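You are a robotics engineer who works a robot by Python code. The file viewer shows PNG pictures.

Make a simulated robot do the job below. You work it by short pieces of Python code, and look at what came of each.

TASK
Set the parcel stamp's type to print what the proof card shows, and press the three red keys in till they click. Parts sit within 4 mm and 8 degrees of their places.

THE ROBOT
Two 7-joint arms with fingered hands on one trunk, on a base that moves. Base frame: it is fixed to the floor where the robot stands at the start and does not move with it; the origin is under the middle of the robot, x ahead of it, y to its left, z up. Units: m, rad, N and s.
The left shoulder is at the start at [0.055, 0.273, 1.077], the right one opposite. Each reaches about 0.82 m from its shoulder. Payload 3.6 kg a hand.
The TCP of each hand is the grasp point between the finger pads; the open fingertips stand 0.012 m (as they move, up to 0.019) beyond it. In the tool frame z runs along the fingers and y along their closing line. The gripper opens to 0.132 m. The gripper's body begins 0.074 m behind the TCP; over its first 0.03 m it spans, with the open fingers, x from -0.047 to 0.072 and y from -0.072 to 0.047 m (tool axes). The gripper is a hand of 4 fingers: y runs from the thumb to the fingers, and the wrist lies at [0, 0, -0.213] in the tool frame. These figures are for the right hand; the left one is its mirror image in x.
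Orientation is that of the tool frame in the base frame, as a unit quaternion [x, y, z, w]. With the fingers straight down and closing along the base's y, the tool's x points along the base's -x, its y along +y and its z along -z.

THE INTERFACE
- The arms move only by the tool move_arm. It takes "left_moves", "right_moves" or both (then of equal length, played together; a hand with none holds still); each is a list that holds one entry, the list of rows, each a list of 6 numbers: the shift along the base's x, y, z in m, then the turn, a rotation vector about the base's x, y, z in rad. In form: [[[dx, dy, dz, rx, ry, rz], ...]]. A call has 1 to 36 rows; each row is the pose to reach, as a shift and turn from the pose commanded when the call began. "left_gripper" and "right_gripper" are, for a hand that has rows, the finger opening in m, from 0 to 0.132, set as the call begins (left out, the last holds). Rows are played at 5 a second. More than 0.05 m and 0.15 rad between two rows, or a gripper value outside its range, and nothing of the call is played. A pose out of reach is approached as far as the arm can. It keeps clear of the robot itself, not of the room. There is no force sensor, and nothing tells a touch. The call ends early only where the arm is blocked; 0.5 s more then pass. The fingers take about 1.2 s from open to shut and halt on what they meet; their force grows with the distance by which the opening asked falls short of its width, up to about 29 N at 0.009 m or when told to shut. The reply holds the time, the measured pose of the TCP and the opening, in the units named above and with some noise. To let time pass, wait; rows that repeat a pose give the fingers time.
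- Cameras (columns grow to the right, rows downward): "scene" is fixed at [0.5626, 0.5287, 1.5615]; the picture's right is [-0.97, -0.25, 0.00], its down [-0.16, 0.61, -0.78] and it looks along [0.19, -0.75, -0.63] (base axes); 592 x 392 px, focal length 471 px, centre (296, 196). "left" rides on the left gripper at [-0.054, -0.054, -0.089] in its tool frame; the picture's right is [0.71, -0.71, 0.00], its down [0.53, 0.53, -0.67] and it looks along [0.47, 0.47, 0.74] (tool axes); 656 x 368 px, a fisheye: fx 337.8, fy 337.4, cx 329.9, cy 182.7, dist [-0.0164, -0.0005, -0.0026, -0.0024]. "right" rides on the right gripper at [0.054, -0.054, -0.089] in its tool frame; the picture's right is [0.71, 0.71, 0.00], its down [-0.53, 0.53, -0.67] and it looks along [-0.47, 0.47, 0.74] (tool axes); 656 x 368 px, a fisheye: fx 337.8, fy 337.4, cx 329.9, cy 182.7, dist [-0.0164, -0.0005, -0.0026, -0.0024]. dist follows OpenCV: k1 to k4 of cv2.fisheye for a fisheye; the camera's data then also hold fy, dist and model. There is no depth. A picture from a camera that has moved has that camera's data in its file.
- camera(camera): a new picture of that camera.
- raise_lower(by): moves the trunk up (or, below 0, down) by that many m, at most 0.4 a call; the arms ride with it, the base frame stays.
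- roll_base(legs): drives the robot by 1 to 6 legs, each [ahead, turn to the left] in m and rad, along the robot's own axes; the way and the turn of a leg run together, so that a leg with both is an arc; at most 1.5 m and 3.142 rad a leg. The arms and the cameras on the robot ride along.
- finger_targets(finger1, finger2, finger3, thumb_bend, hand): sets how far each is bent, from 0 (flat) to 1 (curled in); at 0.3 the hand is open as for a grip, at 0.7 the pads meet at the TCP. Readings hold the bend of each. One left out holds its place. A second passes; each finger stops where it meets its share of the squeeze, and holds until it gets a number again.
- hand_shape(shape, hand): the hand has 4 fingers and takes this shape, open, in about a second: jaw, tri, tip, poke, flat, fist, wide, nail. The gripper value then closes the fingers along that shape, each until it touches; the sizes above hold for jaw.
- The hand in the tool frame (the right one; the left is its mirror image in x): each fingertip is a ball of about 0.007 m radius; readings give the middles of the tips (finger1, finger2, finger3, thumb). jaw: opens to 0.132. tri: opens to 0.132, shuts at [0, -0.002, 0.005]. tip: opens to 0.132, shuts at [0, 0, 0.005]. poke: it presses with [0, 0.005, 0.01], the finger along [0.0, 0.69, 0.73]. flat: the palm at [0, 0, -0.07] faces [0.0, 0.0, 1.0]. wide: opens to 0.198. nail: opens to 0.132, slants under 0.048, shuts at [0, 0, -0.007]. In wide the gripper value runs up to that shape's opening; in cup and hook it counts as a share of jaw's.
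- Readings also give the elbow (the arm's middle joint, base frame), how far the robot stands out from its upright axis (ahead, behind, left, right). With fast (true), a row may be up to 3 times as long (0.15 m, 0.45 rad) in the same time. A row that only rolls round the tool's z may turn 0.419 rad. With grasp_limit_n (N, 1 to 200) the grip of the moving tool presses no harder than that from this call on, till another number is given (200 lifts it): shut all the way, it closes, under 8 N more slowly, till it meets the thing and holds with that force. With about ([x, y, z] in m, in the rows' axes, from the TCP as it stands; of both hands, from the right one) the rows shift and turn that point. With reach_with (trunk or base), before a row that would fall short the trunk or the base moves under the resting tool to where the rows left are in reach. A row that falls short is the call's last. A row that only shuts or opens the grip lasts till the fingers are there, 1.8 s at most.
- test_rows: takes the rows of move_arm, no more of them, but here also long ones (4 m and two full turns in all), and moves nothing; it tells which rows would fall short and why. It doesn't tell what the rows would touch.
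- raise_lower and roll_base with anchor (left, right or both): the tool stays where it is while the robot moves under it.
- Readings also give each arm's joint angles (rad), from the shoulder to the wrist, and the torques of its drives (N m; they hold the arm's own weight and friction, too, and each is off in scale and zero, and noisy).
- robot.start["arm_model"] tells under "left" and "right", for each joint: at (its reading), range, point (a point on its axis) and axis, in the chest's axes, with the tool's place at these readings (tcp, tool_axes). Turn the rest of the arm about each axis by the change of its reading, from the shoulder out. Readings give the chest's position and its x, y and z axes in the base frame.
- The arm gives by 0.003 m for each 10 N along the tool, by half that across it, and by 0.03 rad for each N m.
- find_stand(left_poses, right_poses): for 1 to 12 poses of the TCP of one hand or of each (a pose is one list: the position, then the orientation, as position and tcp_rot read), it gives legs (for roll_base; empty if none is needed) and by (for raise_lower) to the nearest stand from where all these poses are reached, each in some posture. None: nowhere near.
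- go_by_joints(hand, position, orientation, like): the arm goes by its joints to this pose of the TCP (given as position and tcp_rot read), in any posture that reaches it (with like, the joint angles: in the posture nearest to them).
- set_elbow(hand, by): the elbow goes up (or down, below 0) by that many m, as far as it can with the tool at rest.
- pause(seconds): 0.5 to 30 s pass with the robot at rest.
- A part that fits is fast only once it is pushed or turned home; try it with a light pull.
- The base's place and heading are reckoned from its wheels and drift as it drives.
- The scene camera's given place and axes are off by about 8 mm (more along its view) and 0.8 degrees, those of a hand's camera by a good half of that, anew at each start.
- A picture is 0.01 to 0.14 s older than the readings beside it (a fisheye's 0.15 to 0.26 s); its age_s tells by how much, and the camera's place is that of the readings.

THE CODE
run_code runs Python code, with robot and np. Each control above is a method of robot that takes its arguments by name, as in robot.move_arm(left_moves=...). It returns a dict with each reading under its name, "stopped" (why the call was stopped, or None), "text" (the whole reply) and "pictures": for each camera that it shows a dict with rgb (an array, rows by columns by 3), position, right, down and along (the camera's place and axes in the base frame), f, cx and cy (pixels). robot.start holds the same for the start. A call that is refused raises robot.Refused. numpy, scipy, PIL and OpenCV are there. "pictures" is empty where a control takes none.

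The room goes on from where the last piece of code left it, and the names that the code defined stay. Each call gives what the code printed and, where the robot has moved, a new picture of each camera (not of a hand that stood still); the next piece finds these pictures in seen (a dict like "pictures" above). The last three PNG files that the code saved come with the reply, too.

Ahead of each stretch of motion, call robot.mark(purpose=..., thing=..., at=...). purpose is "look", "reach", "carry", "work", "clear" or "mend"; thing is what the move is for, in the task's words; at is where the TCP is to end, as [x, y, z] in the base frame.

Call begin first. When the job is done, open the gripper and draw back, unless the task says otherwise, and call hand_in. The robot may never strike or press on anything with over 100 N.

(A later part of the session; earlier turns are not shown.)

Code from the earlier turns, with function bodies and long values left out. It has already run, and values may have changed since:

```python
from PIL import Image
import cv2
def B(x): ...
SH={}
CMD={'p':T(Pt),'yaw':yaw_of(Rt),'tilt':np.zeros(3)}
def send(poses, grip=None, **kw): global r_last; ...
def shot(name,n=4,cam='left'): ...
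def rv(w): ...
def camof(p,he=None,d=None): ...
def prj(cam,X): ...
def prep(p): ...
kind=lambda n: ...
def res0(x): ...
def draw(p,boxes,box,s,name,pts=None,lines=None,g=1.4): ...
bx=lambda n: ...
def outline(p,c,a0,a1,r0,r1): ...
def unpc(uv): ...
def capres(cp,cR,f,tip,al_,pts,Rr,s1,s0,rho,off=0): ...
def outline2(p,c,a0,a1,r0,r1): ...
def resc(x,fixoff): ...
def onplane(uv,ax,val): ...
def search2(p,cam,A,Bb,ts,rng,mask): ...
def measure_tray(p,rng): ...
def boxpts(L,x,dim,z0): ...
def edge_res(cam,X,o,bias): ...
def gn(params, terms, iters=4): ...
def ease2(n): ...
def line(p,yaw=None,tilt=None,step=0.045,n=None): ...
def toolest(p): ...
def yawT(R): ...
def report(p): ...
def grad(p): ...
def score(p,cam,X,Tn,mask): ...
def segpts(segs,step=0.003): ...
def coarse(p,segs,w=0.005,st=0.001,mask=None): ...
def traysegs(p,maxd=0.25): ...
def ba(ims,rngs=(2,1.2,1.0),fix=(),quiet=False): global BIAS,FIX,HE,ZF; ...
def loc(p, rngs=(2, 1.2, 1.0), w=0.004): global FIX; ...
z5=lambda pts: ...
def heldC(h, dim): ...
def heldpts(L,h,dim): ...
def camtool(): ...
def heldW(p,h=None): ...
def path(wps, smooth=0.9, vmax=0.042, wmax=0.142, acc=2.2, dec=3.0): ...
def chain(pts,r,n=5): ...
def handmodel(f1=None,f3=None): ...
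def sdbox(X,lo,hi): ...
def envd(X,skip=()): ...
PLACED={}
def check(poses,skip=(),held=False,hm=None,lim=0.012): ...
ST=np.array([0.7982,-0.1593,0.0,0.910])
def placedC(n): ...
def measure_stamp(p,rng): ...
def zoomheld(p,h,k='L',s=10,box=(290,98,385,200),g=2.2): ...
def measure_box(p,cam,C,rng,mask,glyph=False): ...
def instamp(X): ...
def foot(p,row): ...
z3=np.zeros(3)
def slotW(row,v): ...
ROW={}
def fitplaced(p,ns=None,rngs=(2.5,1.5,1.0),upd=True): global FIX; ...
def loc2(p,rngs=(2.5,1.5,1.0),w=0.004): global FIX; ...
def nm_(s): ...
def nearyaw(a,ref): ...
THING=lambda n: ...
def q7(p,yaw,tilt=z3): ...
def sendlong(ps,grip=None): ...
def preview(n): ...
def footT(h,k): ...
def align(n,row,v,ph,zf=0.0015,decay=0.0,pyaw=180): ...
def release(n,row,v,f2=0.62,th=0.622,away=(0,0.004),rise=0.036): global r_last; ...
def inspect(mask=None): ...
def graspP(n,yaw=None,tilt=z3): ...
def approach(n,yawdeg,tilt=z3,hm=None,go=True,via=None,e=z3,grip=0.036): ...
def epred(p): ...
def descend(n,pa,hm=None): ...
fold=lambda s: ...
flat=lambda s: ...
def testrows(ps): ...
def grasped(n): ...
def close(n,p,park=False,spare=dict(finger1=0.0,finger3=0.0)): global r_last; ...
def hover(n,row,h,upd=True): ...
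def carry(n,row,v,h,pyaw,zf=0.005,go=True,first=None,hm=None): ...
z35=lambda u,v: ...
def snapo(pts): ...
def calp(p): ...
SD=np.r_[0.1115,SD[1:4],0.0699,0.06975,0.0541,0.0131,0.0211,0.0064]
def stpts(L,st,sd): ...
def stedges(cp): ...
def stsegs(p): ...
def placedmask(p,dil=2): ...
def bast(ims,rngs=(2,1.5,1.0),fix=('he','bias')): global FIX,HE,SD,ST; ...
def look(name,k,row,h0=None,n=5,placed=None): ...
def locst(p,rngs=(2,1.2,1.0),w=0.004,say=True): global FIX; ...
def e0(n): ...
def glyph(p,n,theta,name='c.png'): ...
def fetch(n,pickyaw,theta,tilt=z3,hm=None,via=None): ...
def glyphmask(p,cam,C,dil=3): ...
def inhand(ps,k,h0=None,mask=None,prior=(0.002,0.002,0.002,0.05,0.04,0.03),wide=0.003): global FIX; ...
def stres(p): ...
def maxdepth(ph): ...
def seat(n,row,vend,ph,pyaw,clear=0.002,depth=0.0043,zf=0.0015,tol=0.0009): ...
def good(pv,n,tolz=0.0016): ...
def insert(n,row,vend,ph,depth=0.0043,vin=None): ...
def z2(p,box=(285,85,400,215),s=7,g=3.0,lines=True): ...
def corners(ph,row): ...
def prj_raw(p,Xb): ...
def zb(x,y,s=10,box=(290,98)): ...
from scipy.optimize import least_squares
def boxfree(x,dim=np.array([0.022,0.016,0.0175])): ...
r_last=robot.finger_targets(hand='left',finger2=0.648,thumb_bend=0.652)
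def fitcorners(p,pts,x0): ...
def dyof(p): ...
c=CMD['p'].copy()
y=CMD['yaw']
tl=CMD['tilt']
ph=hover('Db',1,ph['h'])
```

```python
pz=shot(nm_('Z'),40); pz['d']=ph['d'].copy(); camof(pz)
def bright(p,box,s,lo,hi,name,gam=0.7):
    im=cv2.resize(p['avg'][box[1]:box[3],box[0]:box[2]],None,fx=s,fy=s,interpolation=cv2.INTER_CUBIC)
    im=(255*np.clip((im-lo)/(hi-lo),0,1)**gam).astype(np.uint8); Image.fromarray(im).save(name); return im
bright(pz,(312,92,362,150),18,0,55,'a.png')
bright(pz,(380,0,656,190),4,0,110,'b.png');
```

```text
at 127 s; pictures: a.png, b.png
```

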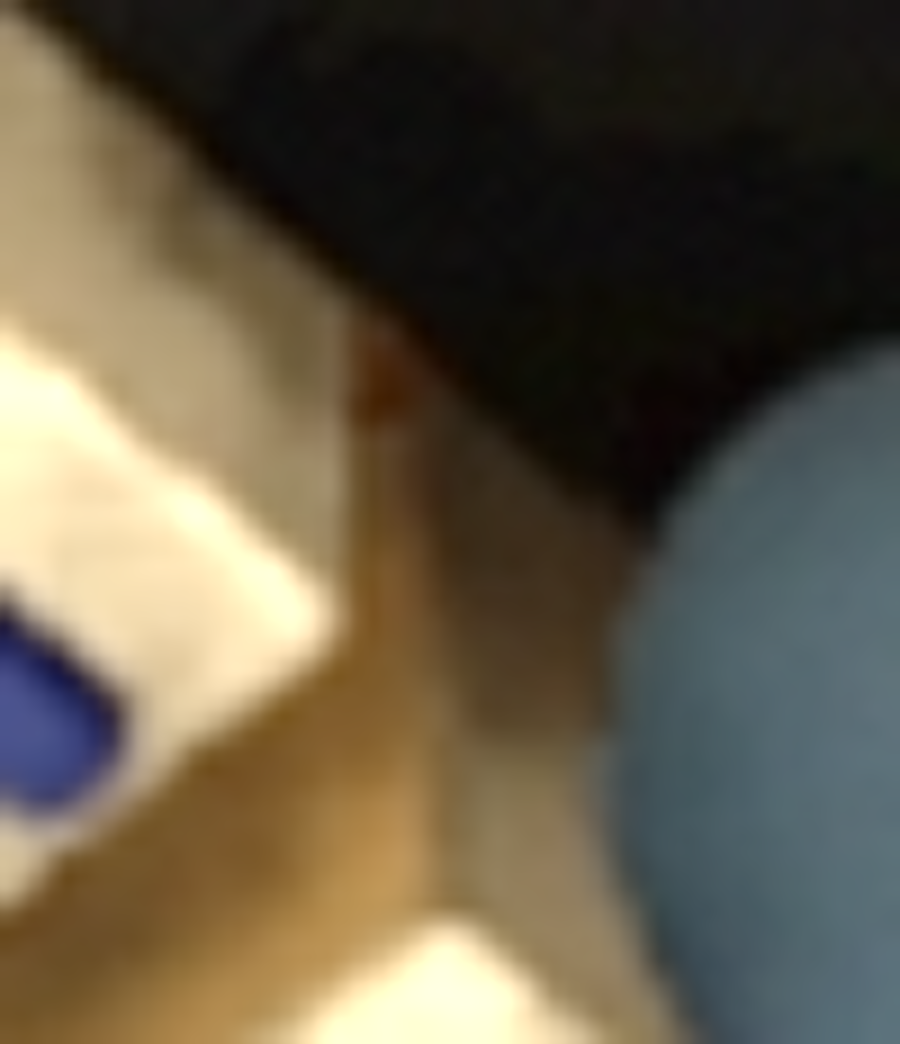

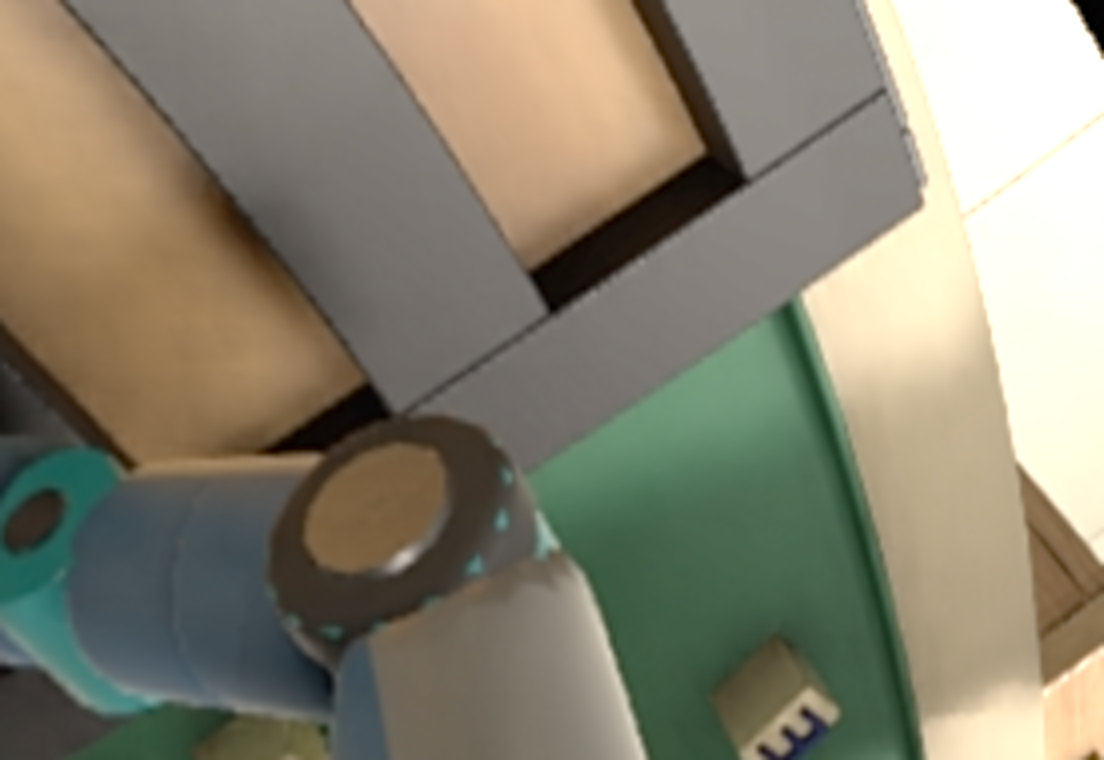

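```python
def truecorners(ph,row,t=0.0017):
    W=heldW(ph); cam=camof(ph)[0]; d=cam-W.mean(0); W=W+d/d[2]*t; W=W.mean(0)+(W-W.mean(0))*1.015
    return np.round((instamp(W[:4])-[(2-row)*SD[2],-SD[0]/2,0])*1e3,2)
print(truecorners(ph,1))
c=CMD['p'].copy(); y=CMD['yaw']+np.radians(0.8)
send([(c+np.array(d)*1e-3,y,np.array([np.radians(a),0,0])) for d,a in [((0.3,0.3,2.0),-5.5),((1.8,0.7,2.2),-8.5),((1.9,0.7,0.3),-9),((1.9,0.7,-0.2),-9)]])
ph=hover('Db',1,ph['h']); print(r_last['left_fingertips'],'dy',dyof(ph)*1e3,np.round(r_last['left_joint torques'],1))
print(truecorners(ph,1))
pz=shot(nm_('Z'),16); bright(pz,(305,92,375,170),13,0,70,'b.png');
```

```text
[[ 10.74  96.43   0.23]
 [-11.18  96.86  -0.59]
 [-11.52  80.88  -0.11]
 [ 10.41  80.45   0.72]]
t 128.0 n 4 at [ 0.8391 -0.1219  0.9258] err mm [ 1.6 -1.   2. ] deg [-0.19 -0.07 -0.01] gap 0.0858 
in hand mm [ 0.87  2.26 -0.84] deg [10.15  2.06 -0.95] sd [0.38 0.35 0.63 0.55 0.7  0.44] rms 0.2 39
loc rms 0.31 149 sd [0.03 0.07 0.05] vis-cmd [ 0.35 -2.33  2.98] [ 0.02 -0.04 -0.15] | cam-cmd [ 2.2 -0.4  2.3] | tcp-cmd [ 1.6 -1.   2. ]
foot u,v,z mm [ 0.07 92.7  -1.54] yaw 1.34 lean u,v [ 1.14 -1.98]
  T u,v,z [-0.26 56.62 -7.15] yaw 0.7 sd [0.24 0.1  0.31] rms 0.22 48
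  Eb u,v,z [-0.7  73.62 -6.98] yaw 0.4 sd [0.27 0.13 0.35] rms 0.2 34
[[-0.0981, 0.0, -0.0113], [0.0002, 0.0153, 0.0056], [0.0993, -0.0003, -0.0122], [0.0, -0.0181, 0.0032]] dy 2.7198130959281 [13.4  2.9  4.4  0.1  0.6 -0.2 -0.2]
[[  9.65  99.89   0.11]
 [-12.28  99.37   0.52]
 [-11.91  83.4   -0.04]
 [ 10.02  83.91  -0.45]]
at 128 s; pictures: scene, left, a.png, b.png
```

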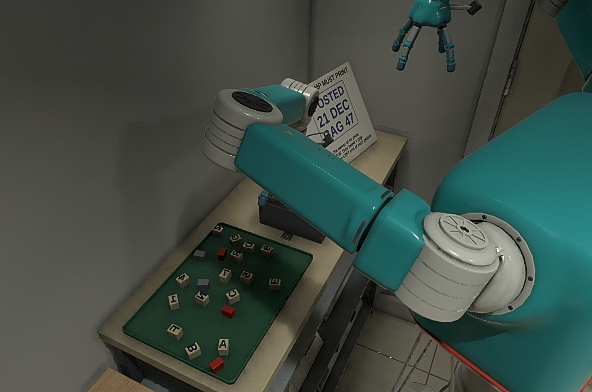

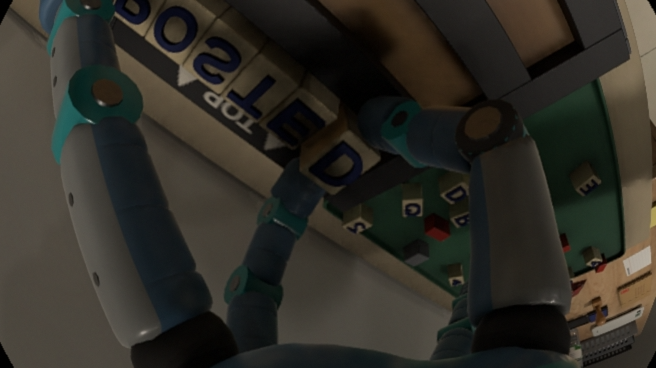

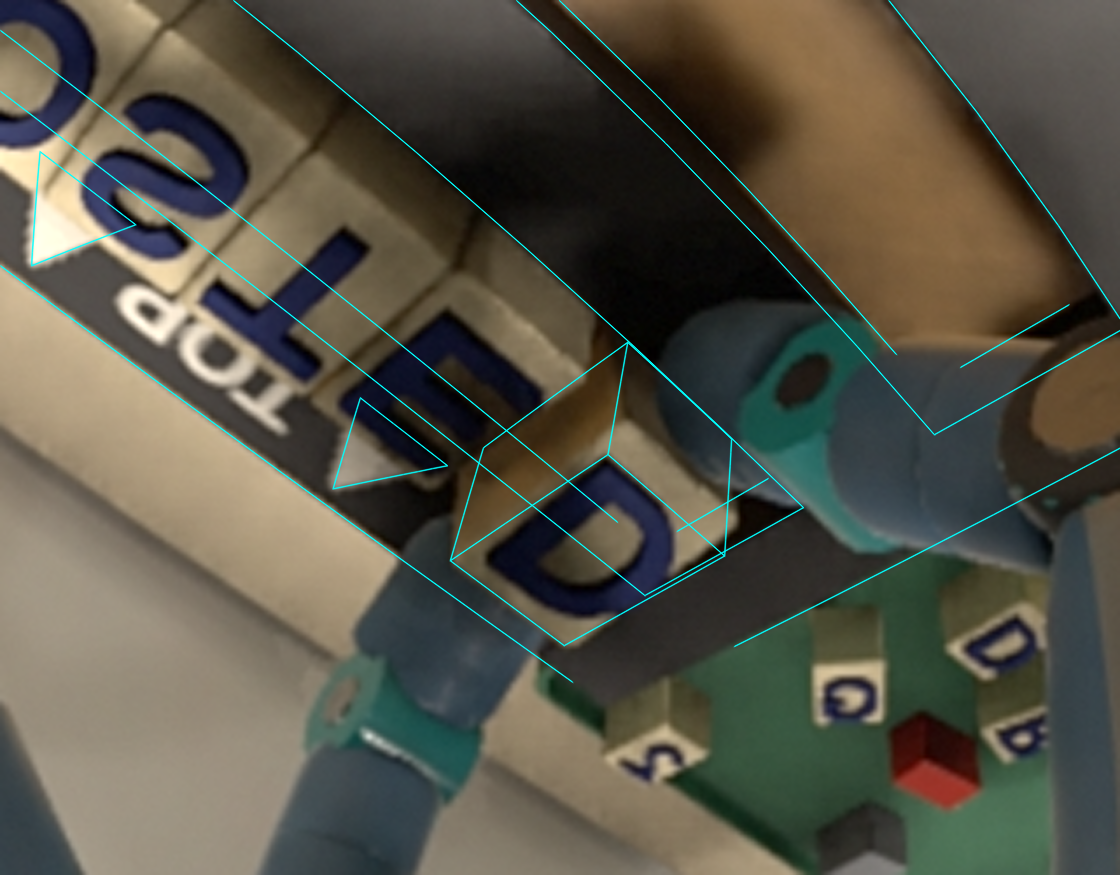

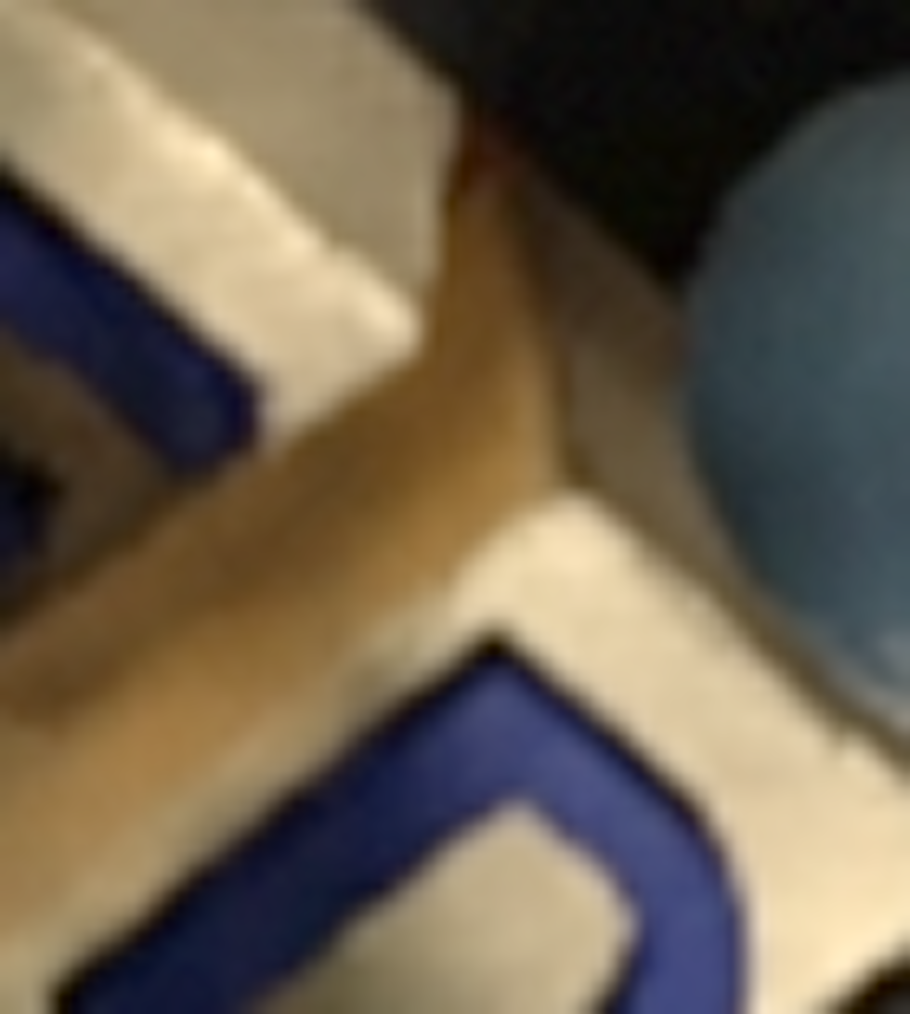

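```python
ph=hover('Db',1,np.array([0.0,0.0003,-0.001,0.0,0,0])); print('dy',dyof(ph)*1e3)
print(truecorners(ph,1))
Image.fromarray(zoomheld(ph,ph['h'],box=(295,90,395,200),s=9)).save('b.png')
```

```text
in hand mm [-0.23  0.41 -1.49] deg [ 0.28  1.86 -1.13] sd [0.38 0.5  0.63 1.2  0.91 0.69] rms 0.23 35
loc rms 0.31 150 sd [0.03 0.07 0.05] vis-cmd [ 0.35 -2.33  2.98] [ 0.02 -0.04 -0.15] | cam-cmd [ 2.2 -0.4  2.3] | tcp-cmd [ 1.6 -1.   2. ]
foot u,v,z mm [ 1.11 91.57 -0.99] yaw 1.35 lean u,v [-8.69 -1.91]
  T u,v,z [-0.21 56.66 -7.22] yaw 0.9 sd [0.24 0.1  0.31] rms 0.21 44
  Eb u,v,z [-0.55 73.68 -7.13] yaw 0.3 sd [0.29 0.14 0.37] rms 0.21 34
dy 1.775866221900273
[[ 10.55  98.76   2.49]
 [-11.13  98.25  -0.86]
 [-10.68  82.28  -1.33]
 [ 11.    82.79   2.02]]
at 128 s; pictures: a.png, b.png
```

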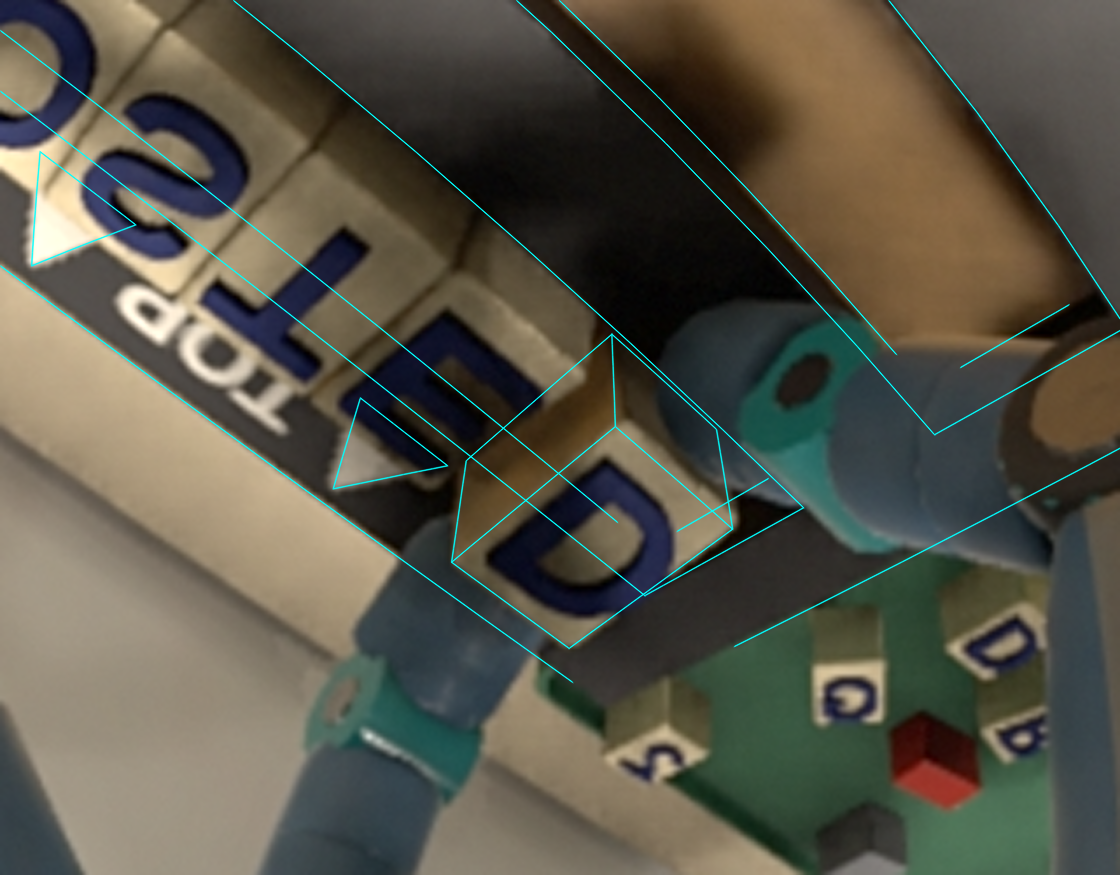

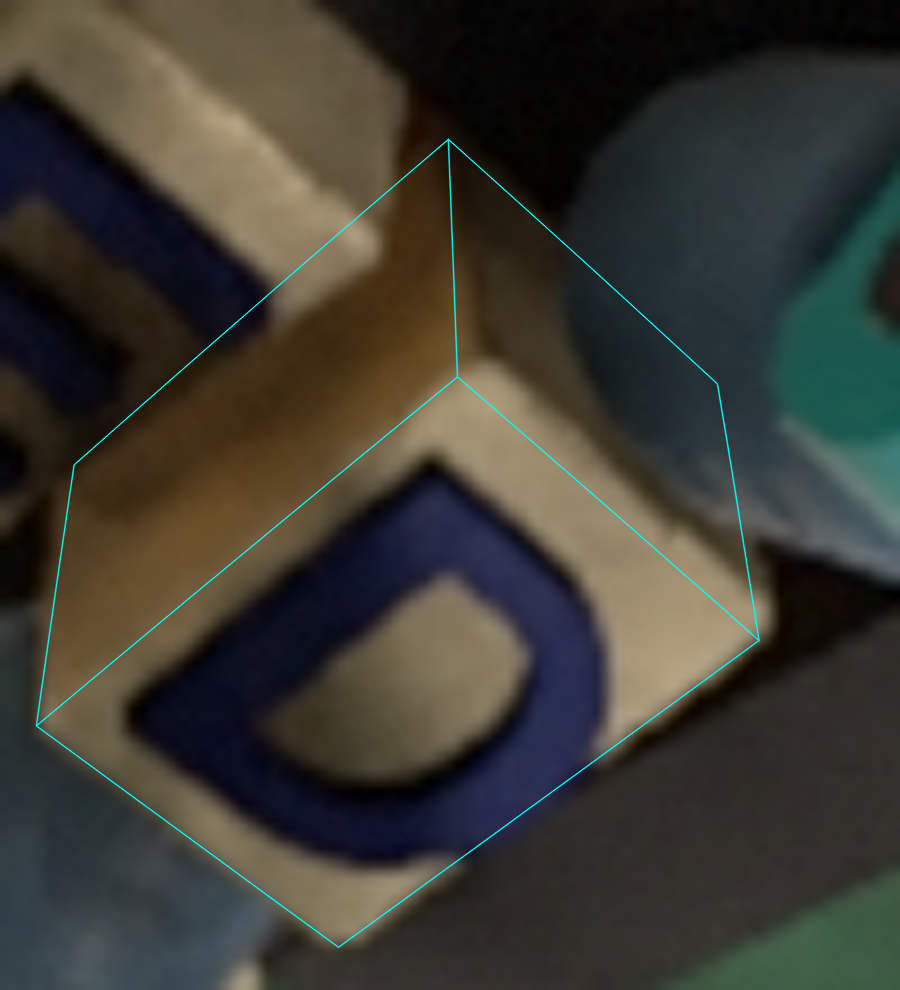

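```python
def fitpts(p,pts,x0,row=1,v=0.089,s=10,box=(290,98),dim=np.array([0.022,0.016,0.0175])):
    cam=camof(p); idx=list(pts); obs=np.array([zb(*pts[i],s=s,box=box) for i in idx]); sl=slotW(row,v)
    L=np.array([[-.5,-.5,1],[-.5,.5,1],[.5,.5,1],[.5,-.5,1],[-.5,-.5,0],[-.5,.5,0],[.5,.5,0],[.5,-.5,0]])*dim
    bf=lambda x:L@rv(x[3:]).T+np.r_[sl[:2],ST[3]]+x[:3]
    f=least_squares(lambda x:(prj(cam,bf(x)[idx])-obs).ravel(),np.array(x0),x_scale=[1e-3]*3+[0.05]*3)
    o=[(2-row)*SD[2],-SD[0]/2,0]
    print(np.round(f.x[:3]*1e3,2),np.degrees(f.x[3:]),np.round(f.fun,2)); print(np.round((instamp(bf(f.x))-o)*1e3,1))
    P_,R_=toolest(p); print('tool',np.round((instamp(P_)-o)*1e3,2))
    print('tips',np.round((instamp(np.array(p['read']['left_fingertips'])[[1,3]]@R_.T+P_)-o)*1e3,1)); return bf(f.x)
W=fitpts(ph,{0:(482,350),1:(790,615),2:(335,952),3:(30,728),4:(440,140)},[0,0,0,0,-0.2,0],s=9,box=(295,90))
```

```text
[ 1.65  2.09 -0.5 ] [  1.424  -13.8378  -0.5205] [ 0.23 -0.41 -1.3   0.72  0.47  0.76  0.7  -0.17 -0.1  -0.9 ]
[[-13.2  82.8  13.6]
 [-13.2  98.8  14.1]
 [  8.2  98.6  19.3]
 [  8.1  82.6  18.9]
 [ -9.1  83.2  -3.3]
 [ -9.   99.2  -2.9]
 [ 12.3  99.    2.3]
 [ 12.3  83.    1.9]]
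tool [-1.68 91.22 14.54]
tips [[ 14.3  91.5  11.4]
 [-19.1  91.2   8.5]]
at 128 s; pictures: none, as the robot has not moved
```

```python
c=CMD['p'].copy(); y=CMD['yaw']
send([(c+np.array(d)*1e-3,y,np.array([np.radians(a),0,0])) for d,a in [((-0.2,-0.3,1.6),-8.7),((-0.7,-0.7,1.8),-7.8),((-0.8,-0.8,1.6),-7.5)]])
print(r_last['left_fingertips'],np.round(r_last['left_joint torques'],1))
ph=hover('Db',1,np.array([0.0,-0.001,-0.001,-0.07,0,0])); print('dy',dyof(ph)*1e3)
print(truecorners(ph,1))
Image.fromarray(zoomheld(ph,ph['h'],box=(295,90,395,200),s=9)).save('b.png')
```

```text
t 129.3 n 3 at [ 0.8353 -0.1219  0.9256] err mm [-1.4 -0.1  0.2] deg [ 0.09 -0.15 -0.06] gap 0.0857 
[[-0.0981, 0.0, -0.0113], [0.0004, 0.0186, 0.0064], [0.0993, -0.0003, -0.0122], [0.0002, -0.0167, 0.0037]] [15.7  4.9  4.8 -0.9  0.1 -0.3 -0.2]
in hand mm [-1.04  2.34 -0.65] deg [-3.49  0.58  1.04] sd [0.35 0.27 0.48 0.73 1.06 0.55] rms 0.28 38
loc rms 0.32 155 sd [0.03 0.07 0.05] vis-cmd [-1.6  -1.92  0.66] [ 0.12 -0.11 -0.13] | cam-cmd [-0.9  0.3  1.3] | tcp-cmd [-1.4 -0.1  0.2]
foot u,v,z mm [ 1.13 90.   -2.18] yaw -0.87 lean u,v [-11.04  -0.71]
  T u,v,z [-0.15 56.56 -7.25] yaw 0.6 sd [0.23 0.09 0.29] rms 0.26 53
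  Eb u,v,z [-0.55 73.65 -7.08] yaw 0.1 sd [0.31 0.15 0.4 ] rms 0.18 31
dy 1.7349925884585058
[[ 10.84  96.82   1.63]
 [-10.69  97.15  -2.59]
 [-10.89  81.16  -2.83]
 [ 10.64  80.84   1.39]]
at 129 s; pictures: scene, a.png, b.png
```

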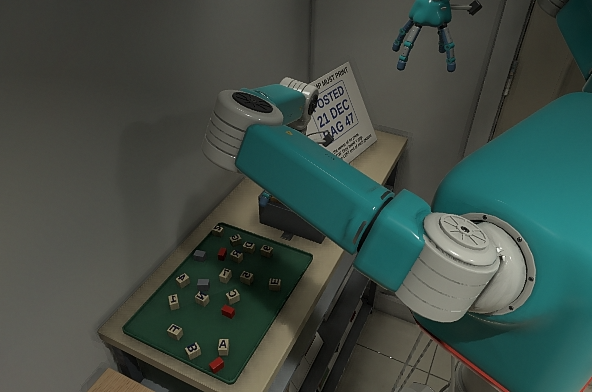

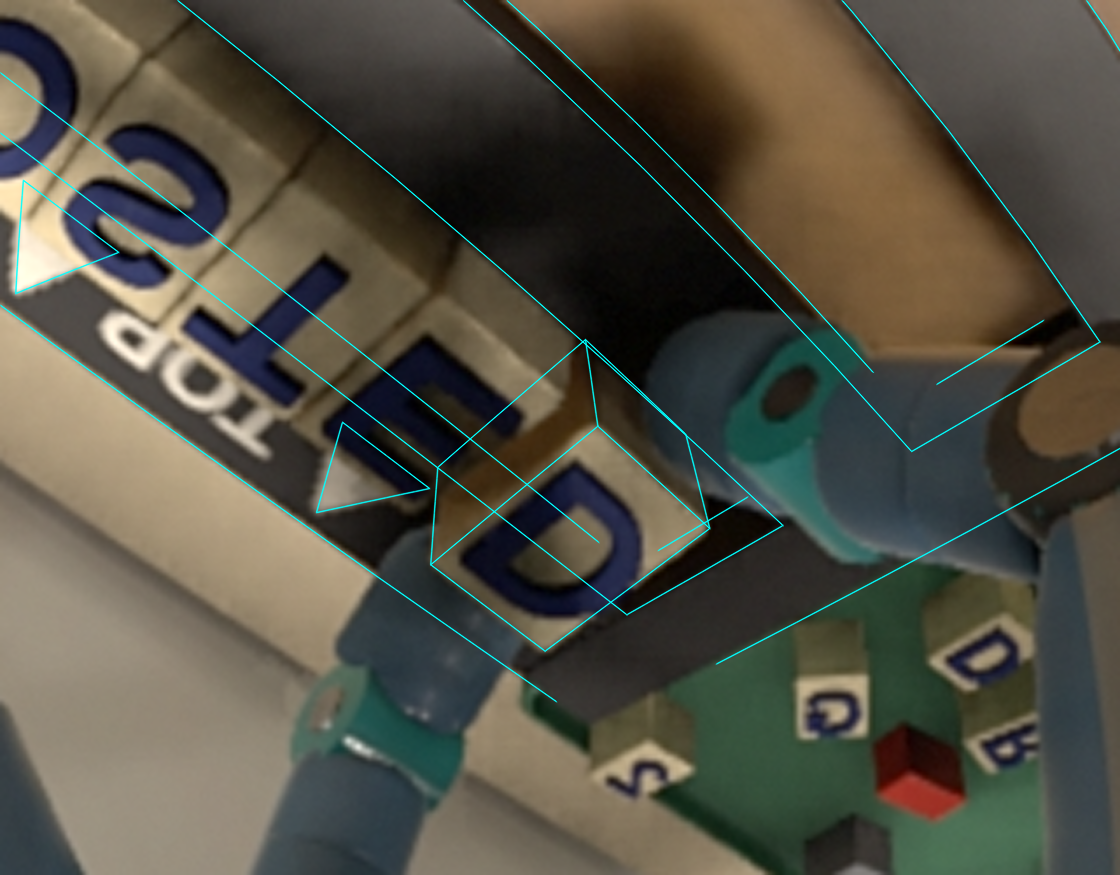

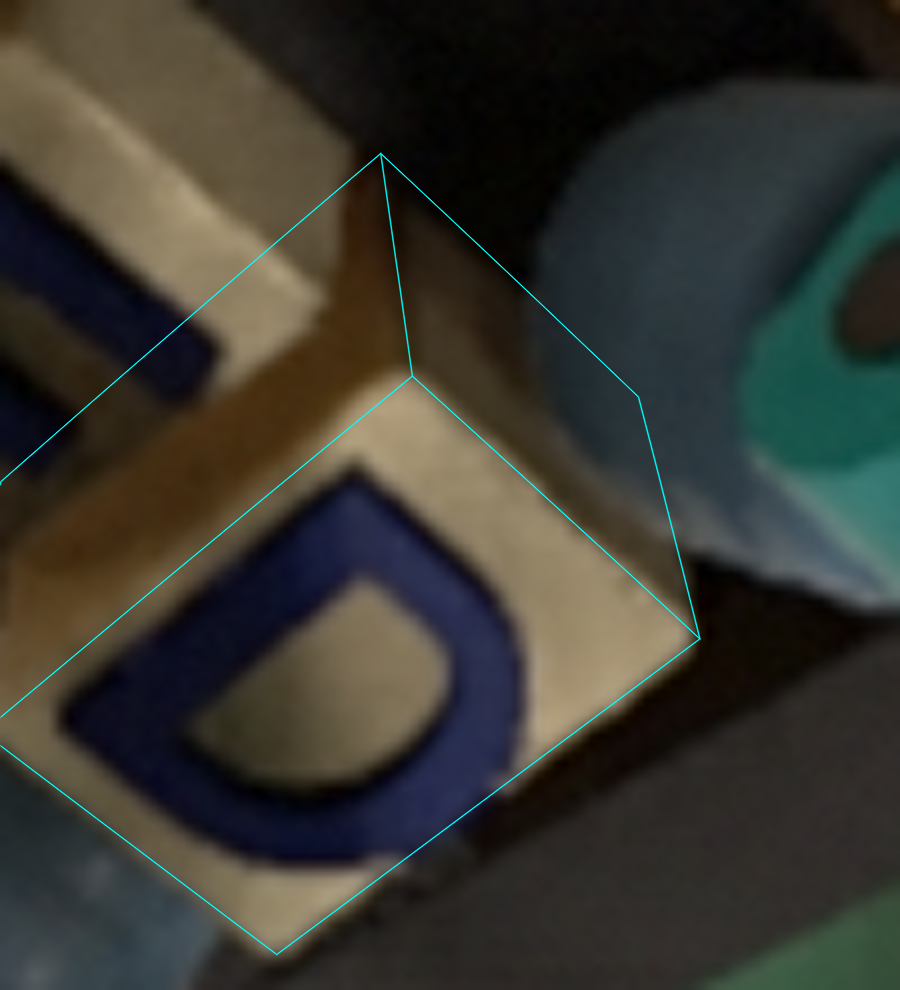

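```python
c=CMD['p'].copy(); y=CMD['yaw']
send([(c+np.array(d)*1e-3,y,np.array([np.radians(a),0,0])) for d,a in [((-0.2,0,-0.2),-6),((-0.2,0,-0.6),-4.3),((-0.2,0,-0.6),-4)]])
print(r_last['left_fingertips'],np.round(r_last['left_joint torques'],1))
ph=hover('Db',1,ph['h']); print('dy',dyof(ph)*1e3)
print(truecorners(ph,1))
Image.fromarray(zoomheld(ph,ph['h'])).save('b.png')
```

```text
t 130.5 n 3 at [ 0.8362 -0.1222  0.9247] err mm [-0.3 -0.5 -0.1] deg [ 0.05  0.09 -0.05] gap 0.0856 
[[-0.0981, 0.0, -0.0113], [0.0, 0.0174, 0.0063], [0.0993, -0.0003, -0.0122], [0.0003, -0.0145, 0.0043]] [15.6  5.2  4.7 -0.4  0.4 -0.1 -0.1]
in hand mm [-0.9   1.68 -2.7 ] deg [ 2.15  2.3  -0.35] sd [0.46 0.61 0.91 2.15 1.44 1.07] rms 0.22 25
loc rms 0.36 141 sd [0.03 0.07 0.05] vis-cmd [-0.83 -1.89  0.76] [ 0.01  0.1  -0.15] | cam-cmd [1.6 0.9 1.8] | tcp-cmd [-0.3 -0.5 -0.1]
foot u,v,z mm [-1.85 90.66 -1.12] yaw 0.6 lean u,v [-1.73 -2.31]
  T u,v,z [-0.28 56.48 -7.01] yaw 0.4 sd [0.19 0.09 0.3 ] rms 0.26 49
  Eb u,v,z [-0.65 73.66 -6.9 ] yaw -0.1 sd [0.25 0.14 0.4 ] rms 0.19 29
dy -0.07549156720733081
[[  8.01  97.78   1.11]
 [-13.92  97.55   0.43]
 [-13.73  81.57  -0.21]
 [  8.2   81.8    0.47]]
at 130 s; pictures: scene, left, a.png, b.png
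```

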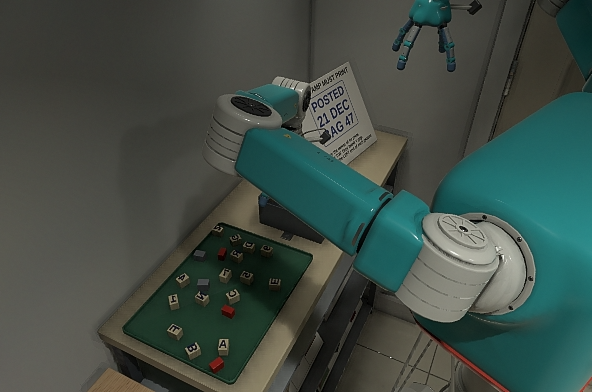

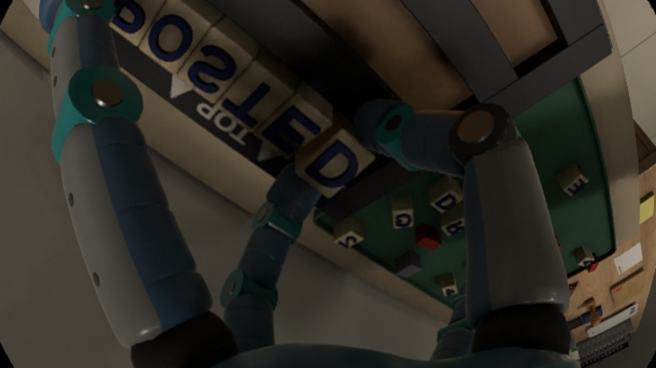

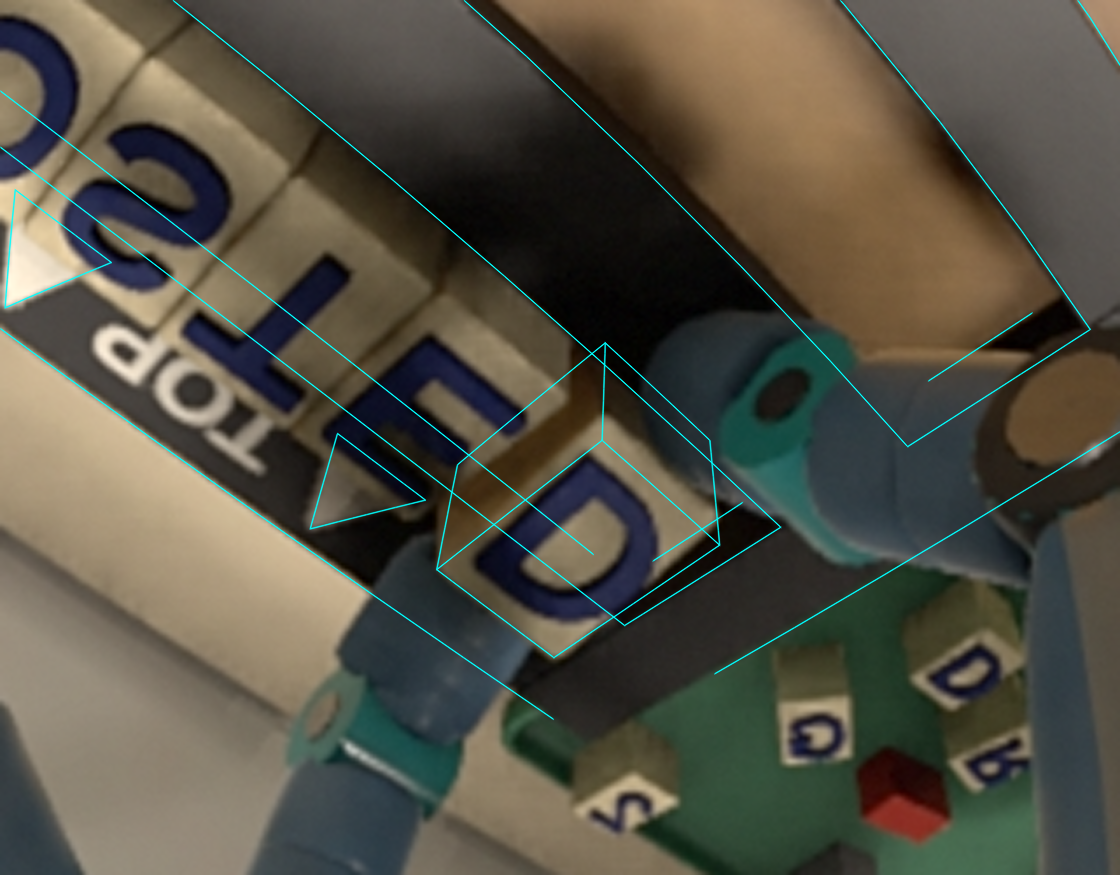

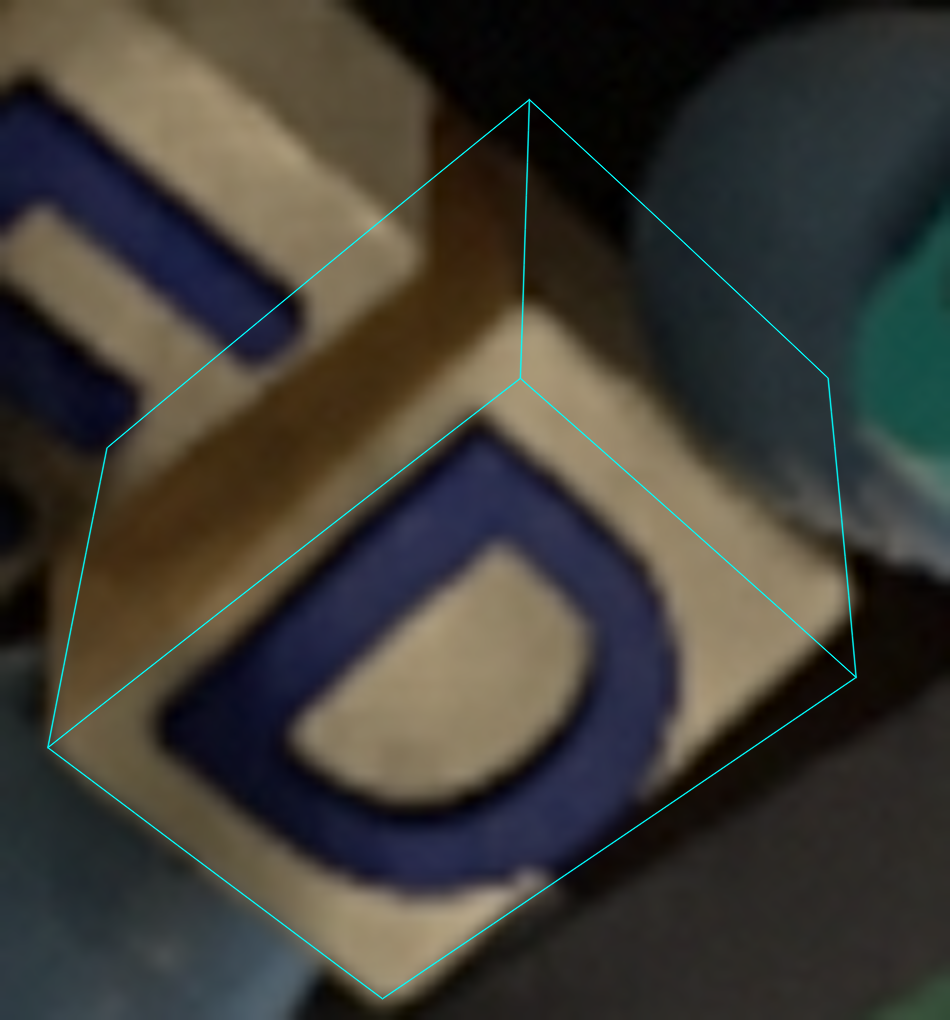

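```python
W=fitpts(ph,{0:(526,292),1:(868,600),2:(385,1018),3:(42,742)},[0,0,0,0,-0.2,0])
W=fitpts(SH['H%d'%(int([k for k in SH if k[0]=='H'][-1][1:])-1)],{0:(403,358),1:(708,645),2:(278,962),3:(-35,708)},[0,0,0,0,-0.2,0],s=9,box=(295,90))
```

```text
[ 0.49  1.38 -1.07] [  4.3254 -13.4639   0.1871] [ 0.12 -0.34 -0.23  0.36  0.24 -0.26 -0.13  0.24]
[[-14.2  81.1  12.7]
 [-14.4  97.1  13.9]
 [  7.   97.   19.1]
 [  7.2  81.   17.9]
 [-10.1  82.4  -4.2]
 [-10.3  98.4  -3. ]
 [ 11.1  98.3   2.1]
 [ 11.3  82.4   0.9]]
tool [-3.86 90.86 13.32]
tips [[ 13.9  90.9   8.2]
 [-18.   91.1   8. ]]
[-1.02  1.26 -1.02] [ 5.7814 -7.6124  0.6324] [-0.2  -0.29  0.24  0.23 -0.4  -0.28  0.36  0.34]
[[-14.1  80.4  14. ]
 [-14.4  96.4  15.6]
 [  7.4  96.5  18.5]
 [  7.7  80.6  16.9]
 [-11.8  82.2  -3.3]
 [-12.1  98.1  -1.7]
 [  9.7  98.3   1.2]
 [ 10.   82.4  -0.4]]
tool [-4.43 90.83 13.82]
tips [[ 14.9  91.3   9.9]
 [-20.5  91.    7.9]]
at 130 s; pictures: none, as the robot has not moved
```

```python
r_last=robot.finger_targets(hand='left',finger2=0.610,thumb_bend=0.627); print(r_last['left_bend'],r_last['left_fingertips'],np.round(r_last['left_joint torques'],1))
p=shot(nm_('V'),5); p['d']=np.zeros(6); camof(p); 
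Image.fromarray(zoomheld(p,None)).save('b.png')
draw(p,[],(170,10,490,260),3.5,'a.png',None,None,g=2);
```

```text
[0.0, 0.6, 0.0, 0.64] [[-0.0981, 0.0, -0.0113], [-0.0003, 0.0217, 0.0073], [0.0993, -0.0003, -0.0122], [-0.0007, -0.0187, 0.0072]] [13.6  5.2  2.9 -1.8 -0.5 -0.3 -0.2]
at 132 s; pictures: scene, b.png, a.png
```

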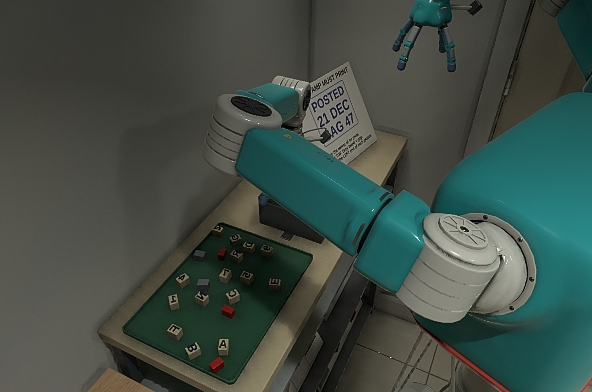

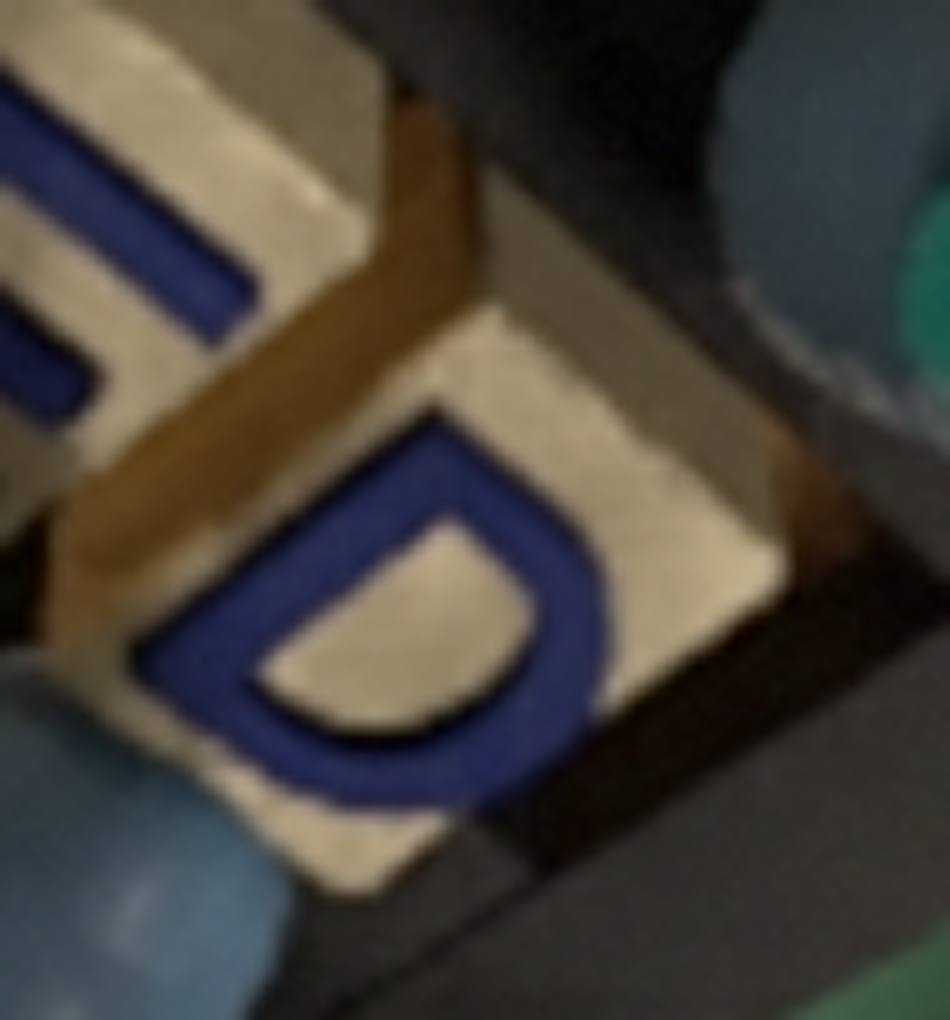

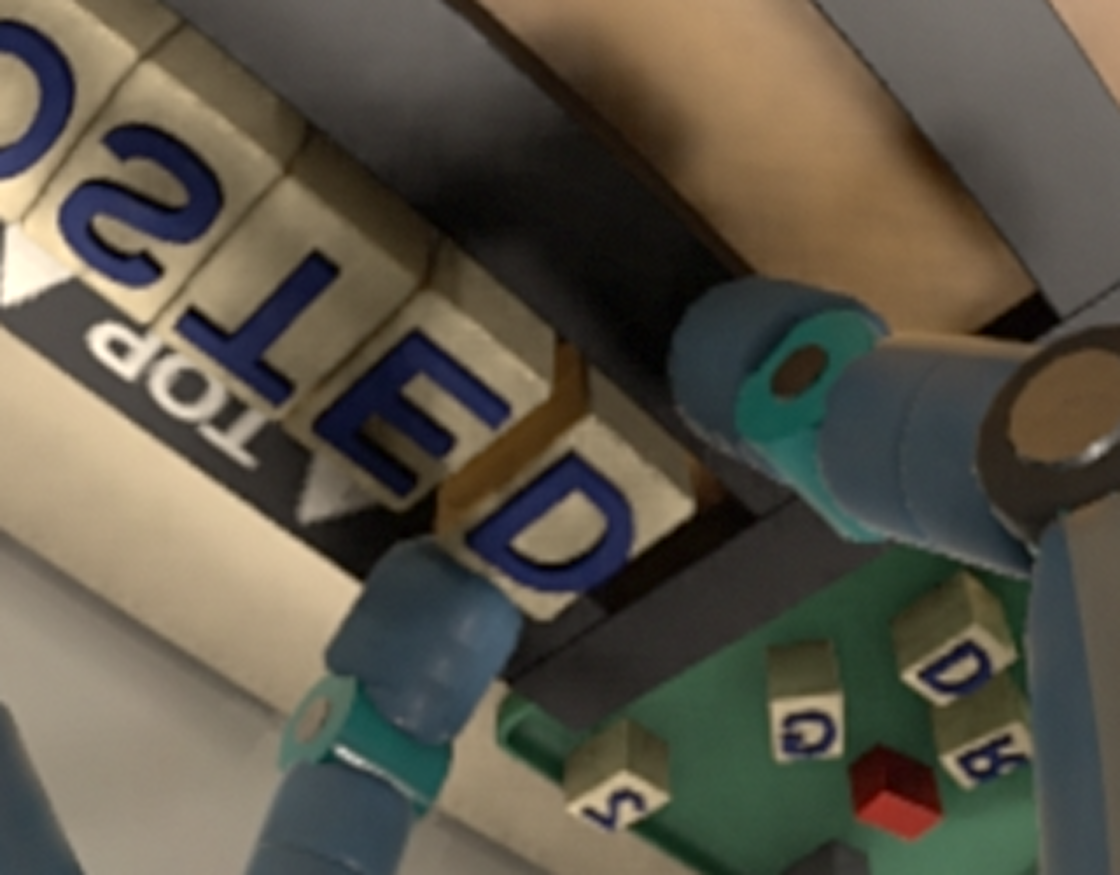

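```python
c=CMD['p'].copy(); y=CMD['yaw']; tl=CMD['tilt']; e=c+[0.001,0.003,0.036]; d=e-c
robot.mark(purpose='clear',thing='letter D',at=[float(x) for x in B(e)])
send([(c+d*[0,0,0.15],y,tl),(c+d*[0.2,0.2,0.55],y,tl*0.6),(c+d*[0.85,0.85,0.92],y,tl*0.15),(e,y,z3)])
PLACED['Db']=slotW(1,0.0925); ROW['Db']=1; pv=inspect()
```

```text
t 133.7 n 4 at [ 0.8382 -0.1191  0.9614] err mm [ 0.7 -0.3  0.6] deg [-0.1   0.23 -0.12] gap 0.0867 
loc rms 0.39 135 sd [0.12 0.11 0.09] vis-cmd [-0.61 -2.82  1.7 ] [-0.05  0.21 -0.17] | cam-cmd [ 0.4 -0.8  0.6] | tcp-cmd [ 0.7 -0.3  0.6]
  S u,v,z [-0.23 40.73 -6.52] yaw 0.4 sd [0.16 0.04 0.39] rms 0.26 52
  O u,v,z [ 0.27 24.51 -7.74] yaw 0.4 sd [0.39 0.18 0.83] rms 0.24 21
  T u,v,z [ 0.46 57.03 -8.19] yaw 0.3 sd [0.18 0.1  0.43] rms 0.13 45
  Eb u,v,z [-0.29 73.34 -6.5 ] yaw -1.6 sd [0.3  0.2  0.72] rms 0.3 34
  Db u,v,z [ 0.48 92.16 -8.02] yaw -0.1 sd [0.19 0.2  0.46] rms 0.37 54
at 134 s; pictures: scene, left, a.png
```

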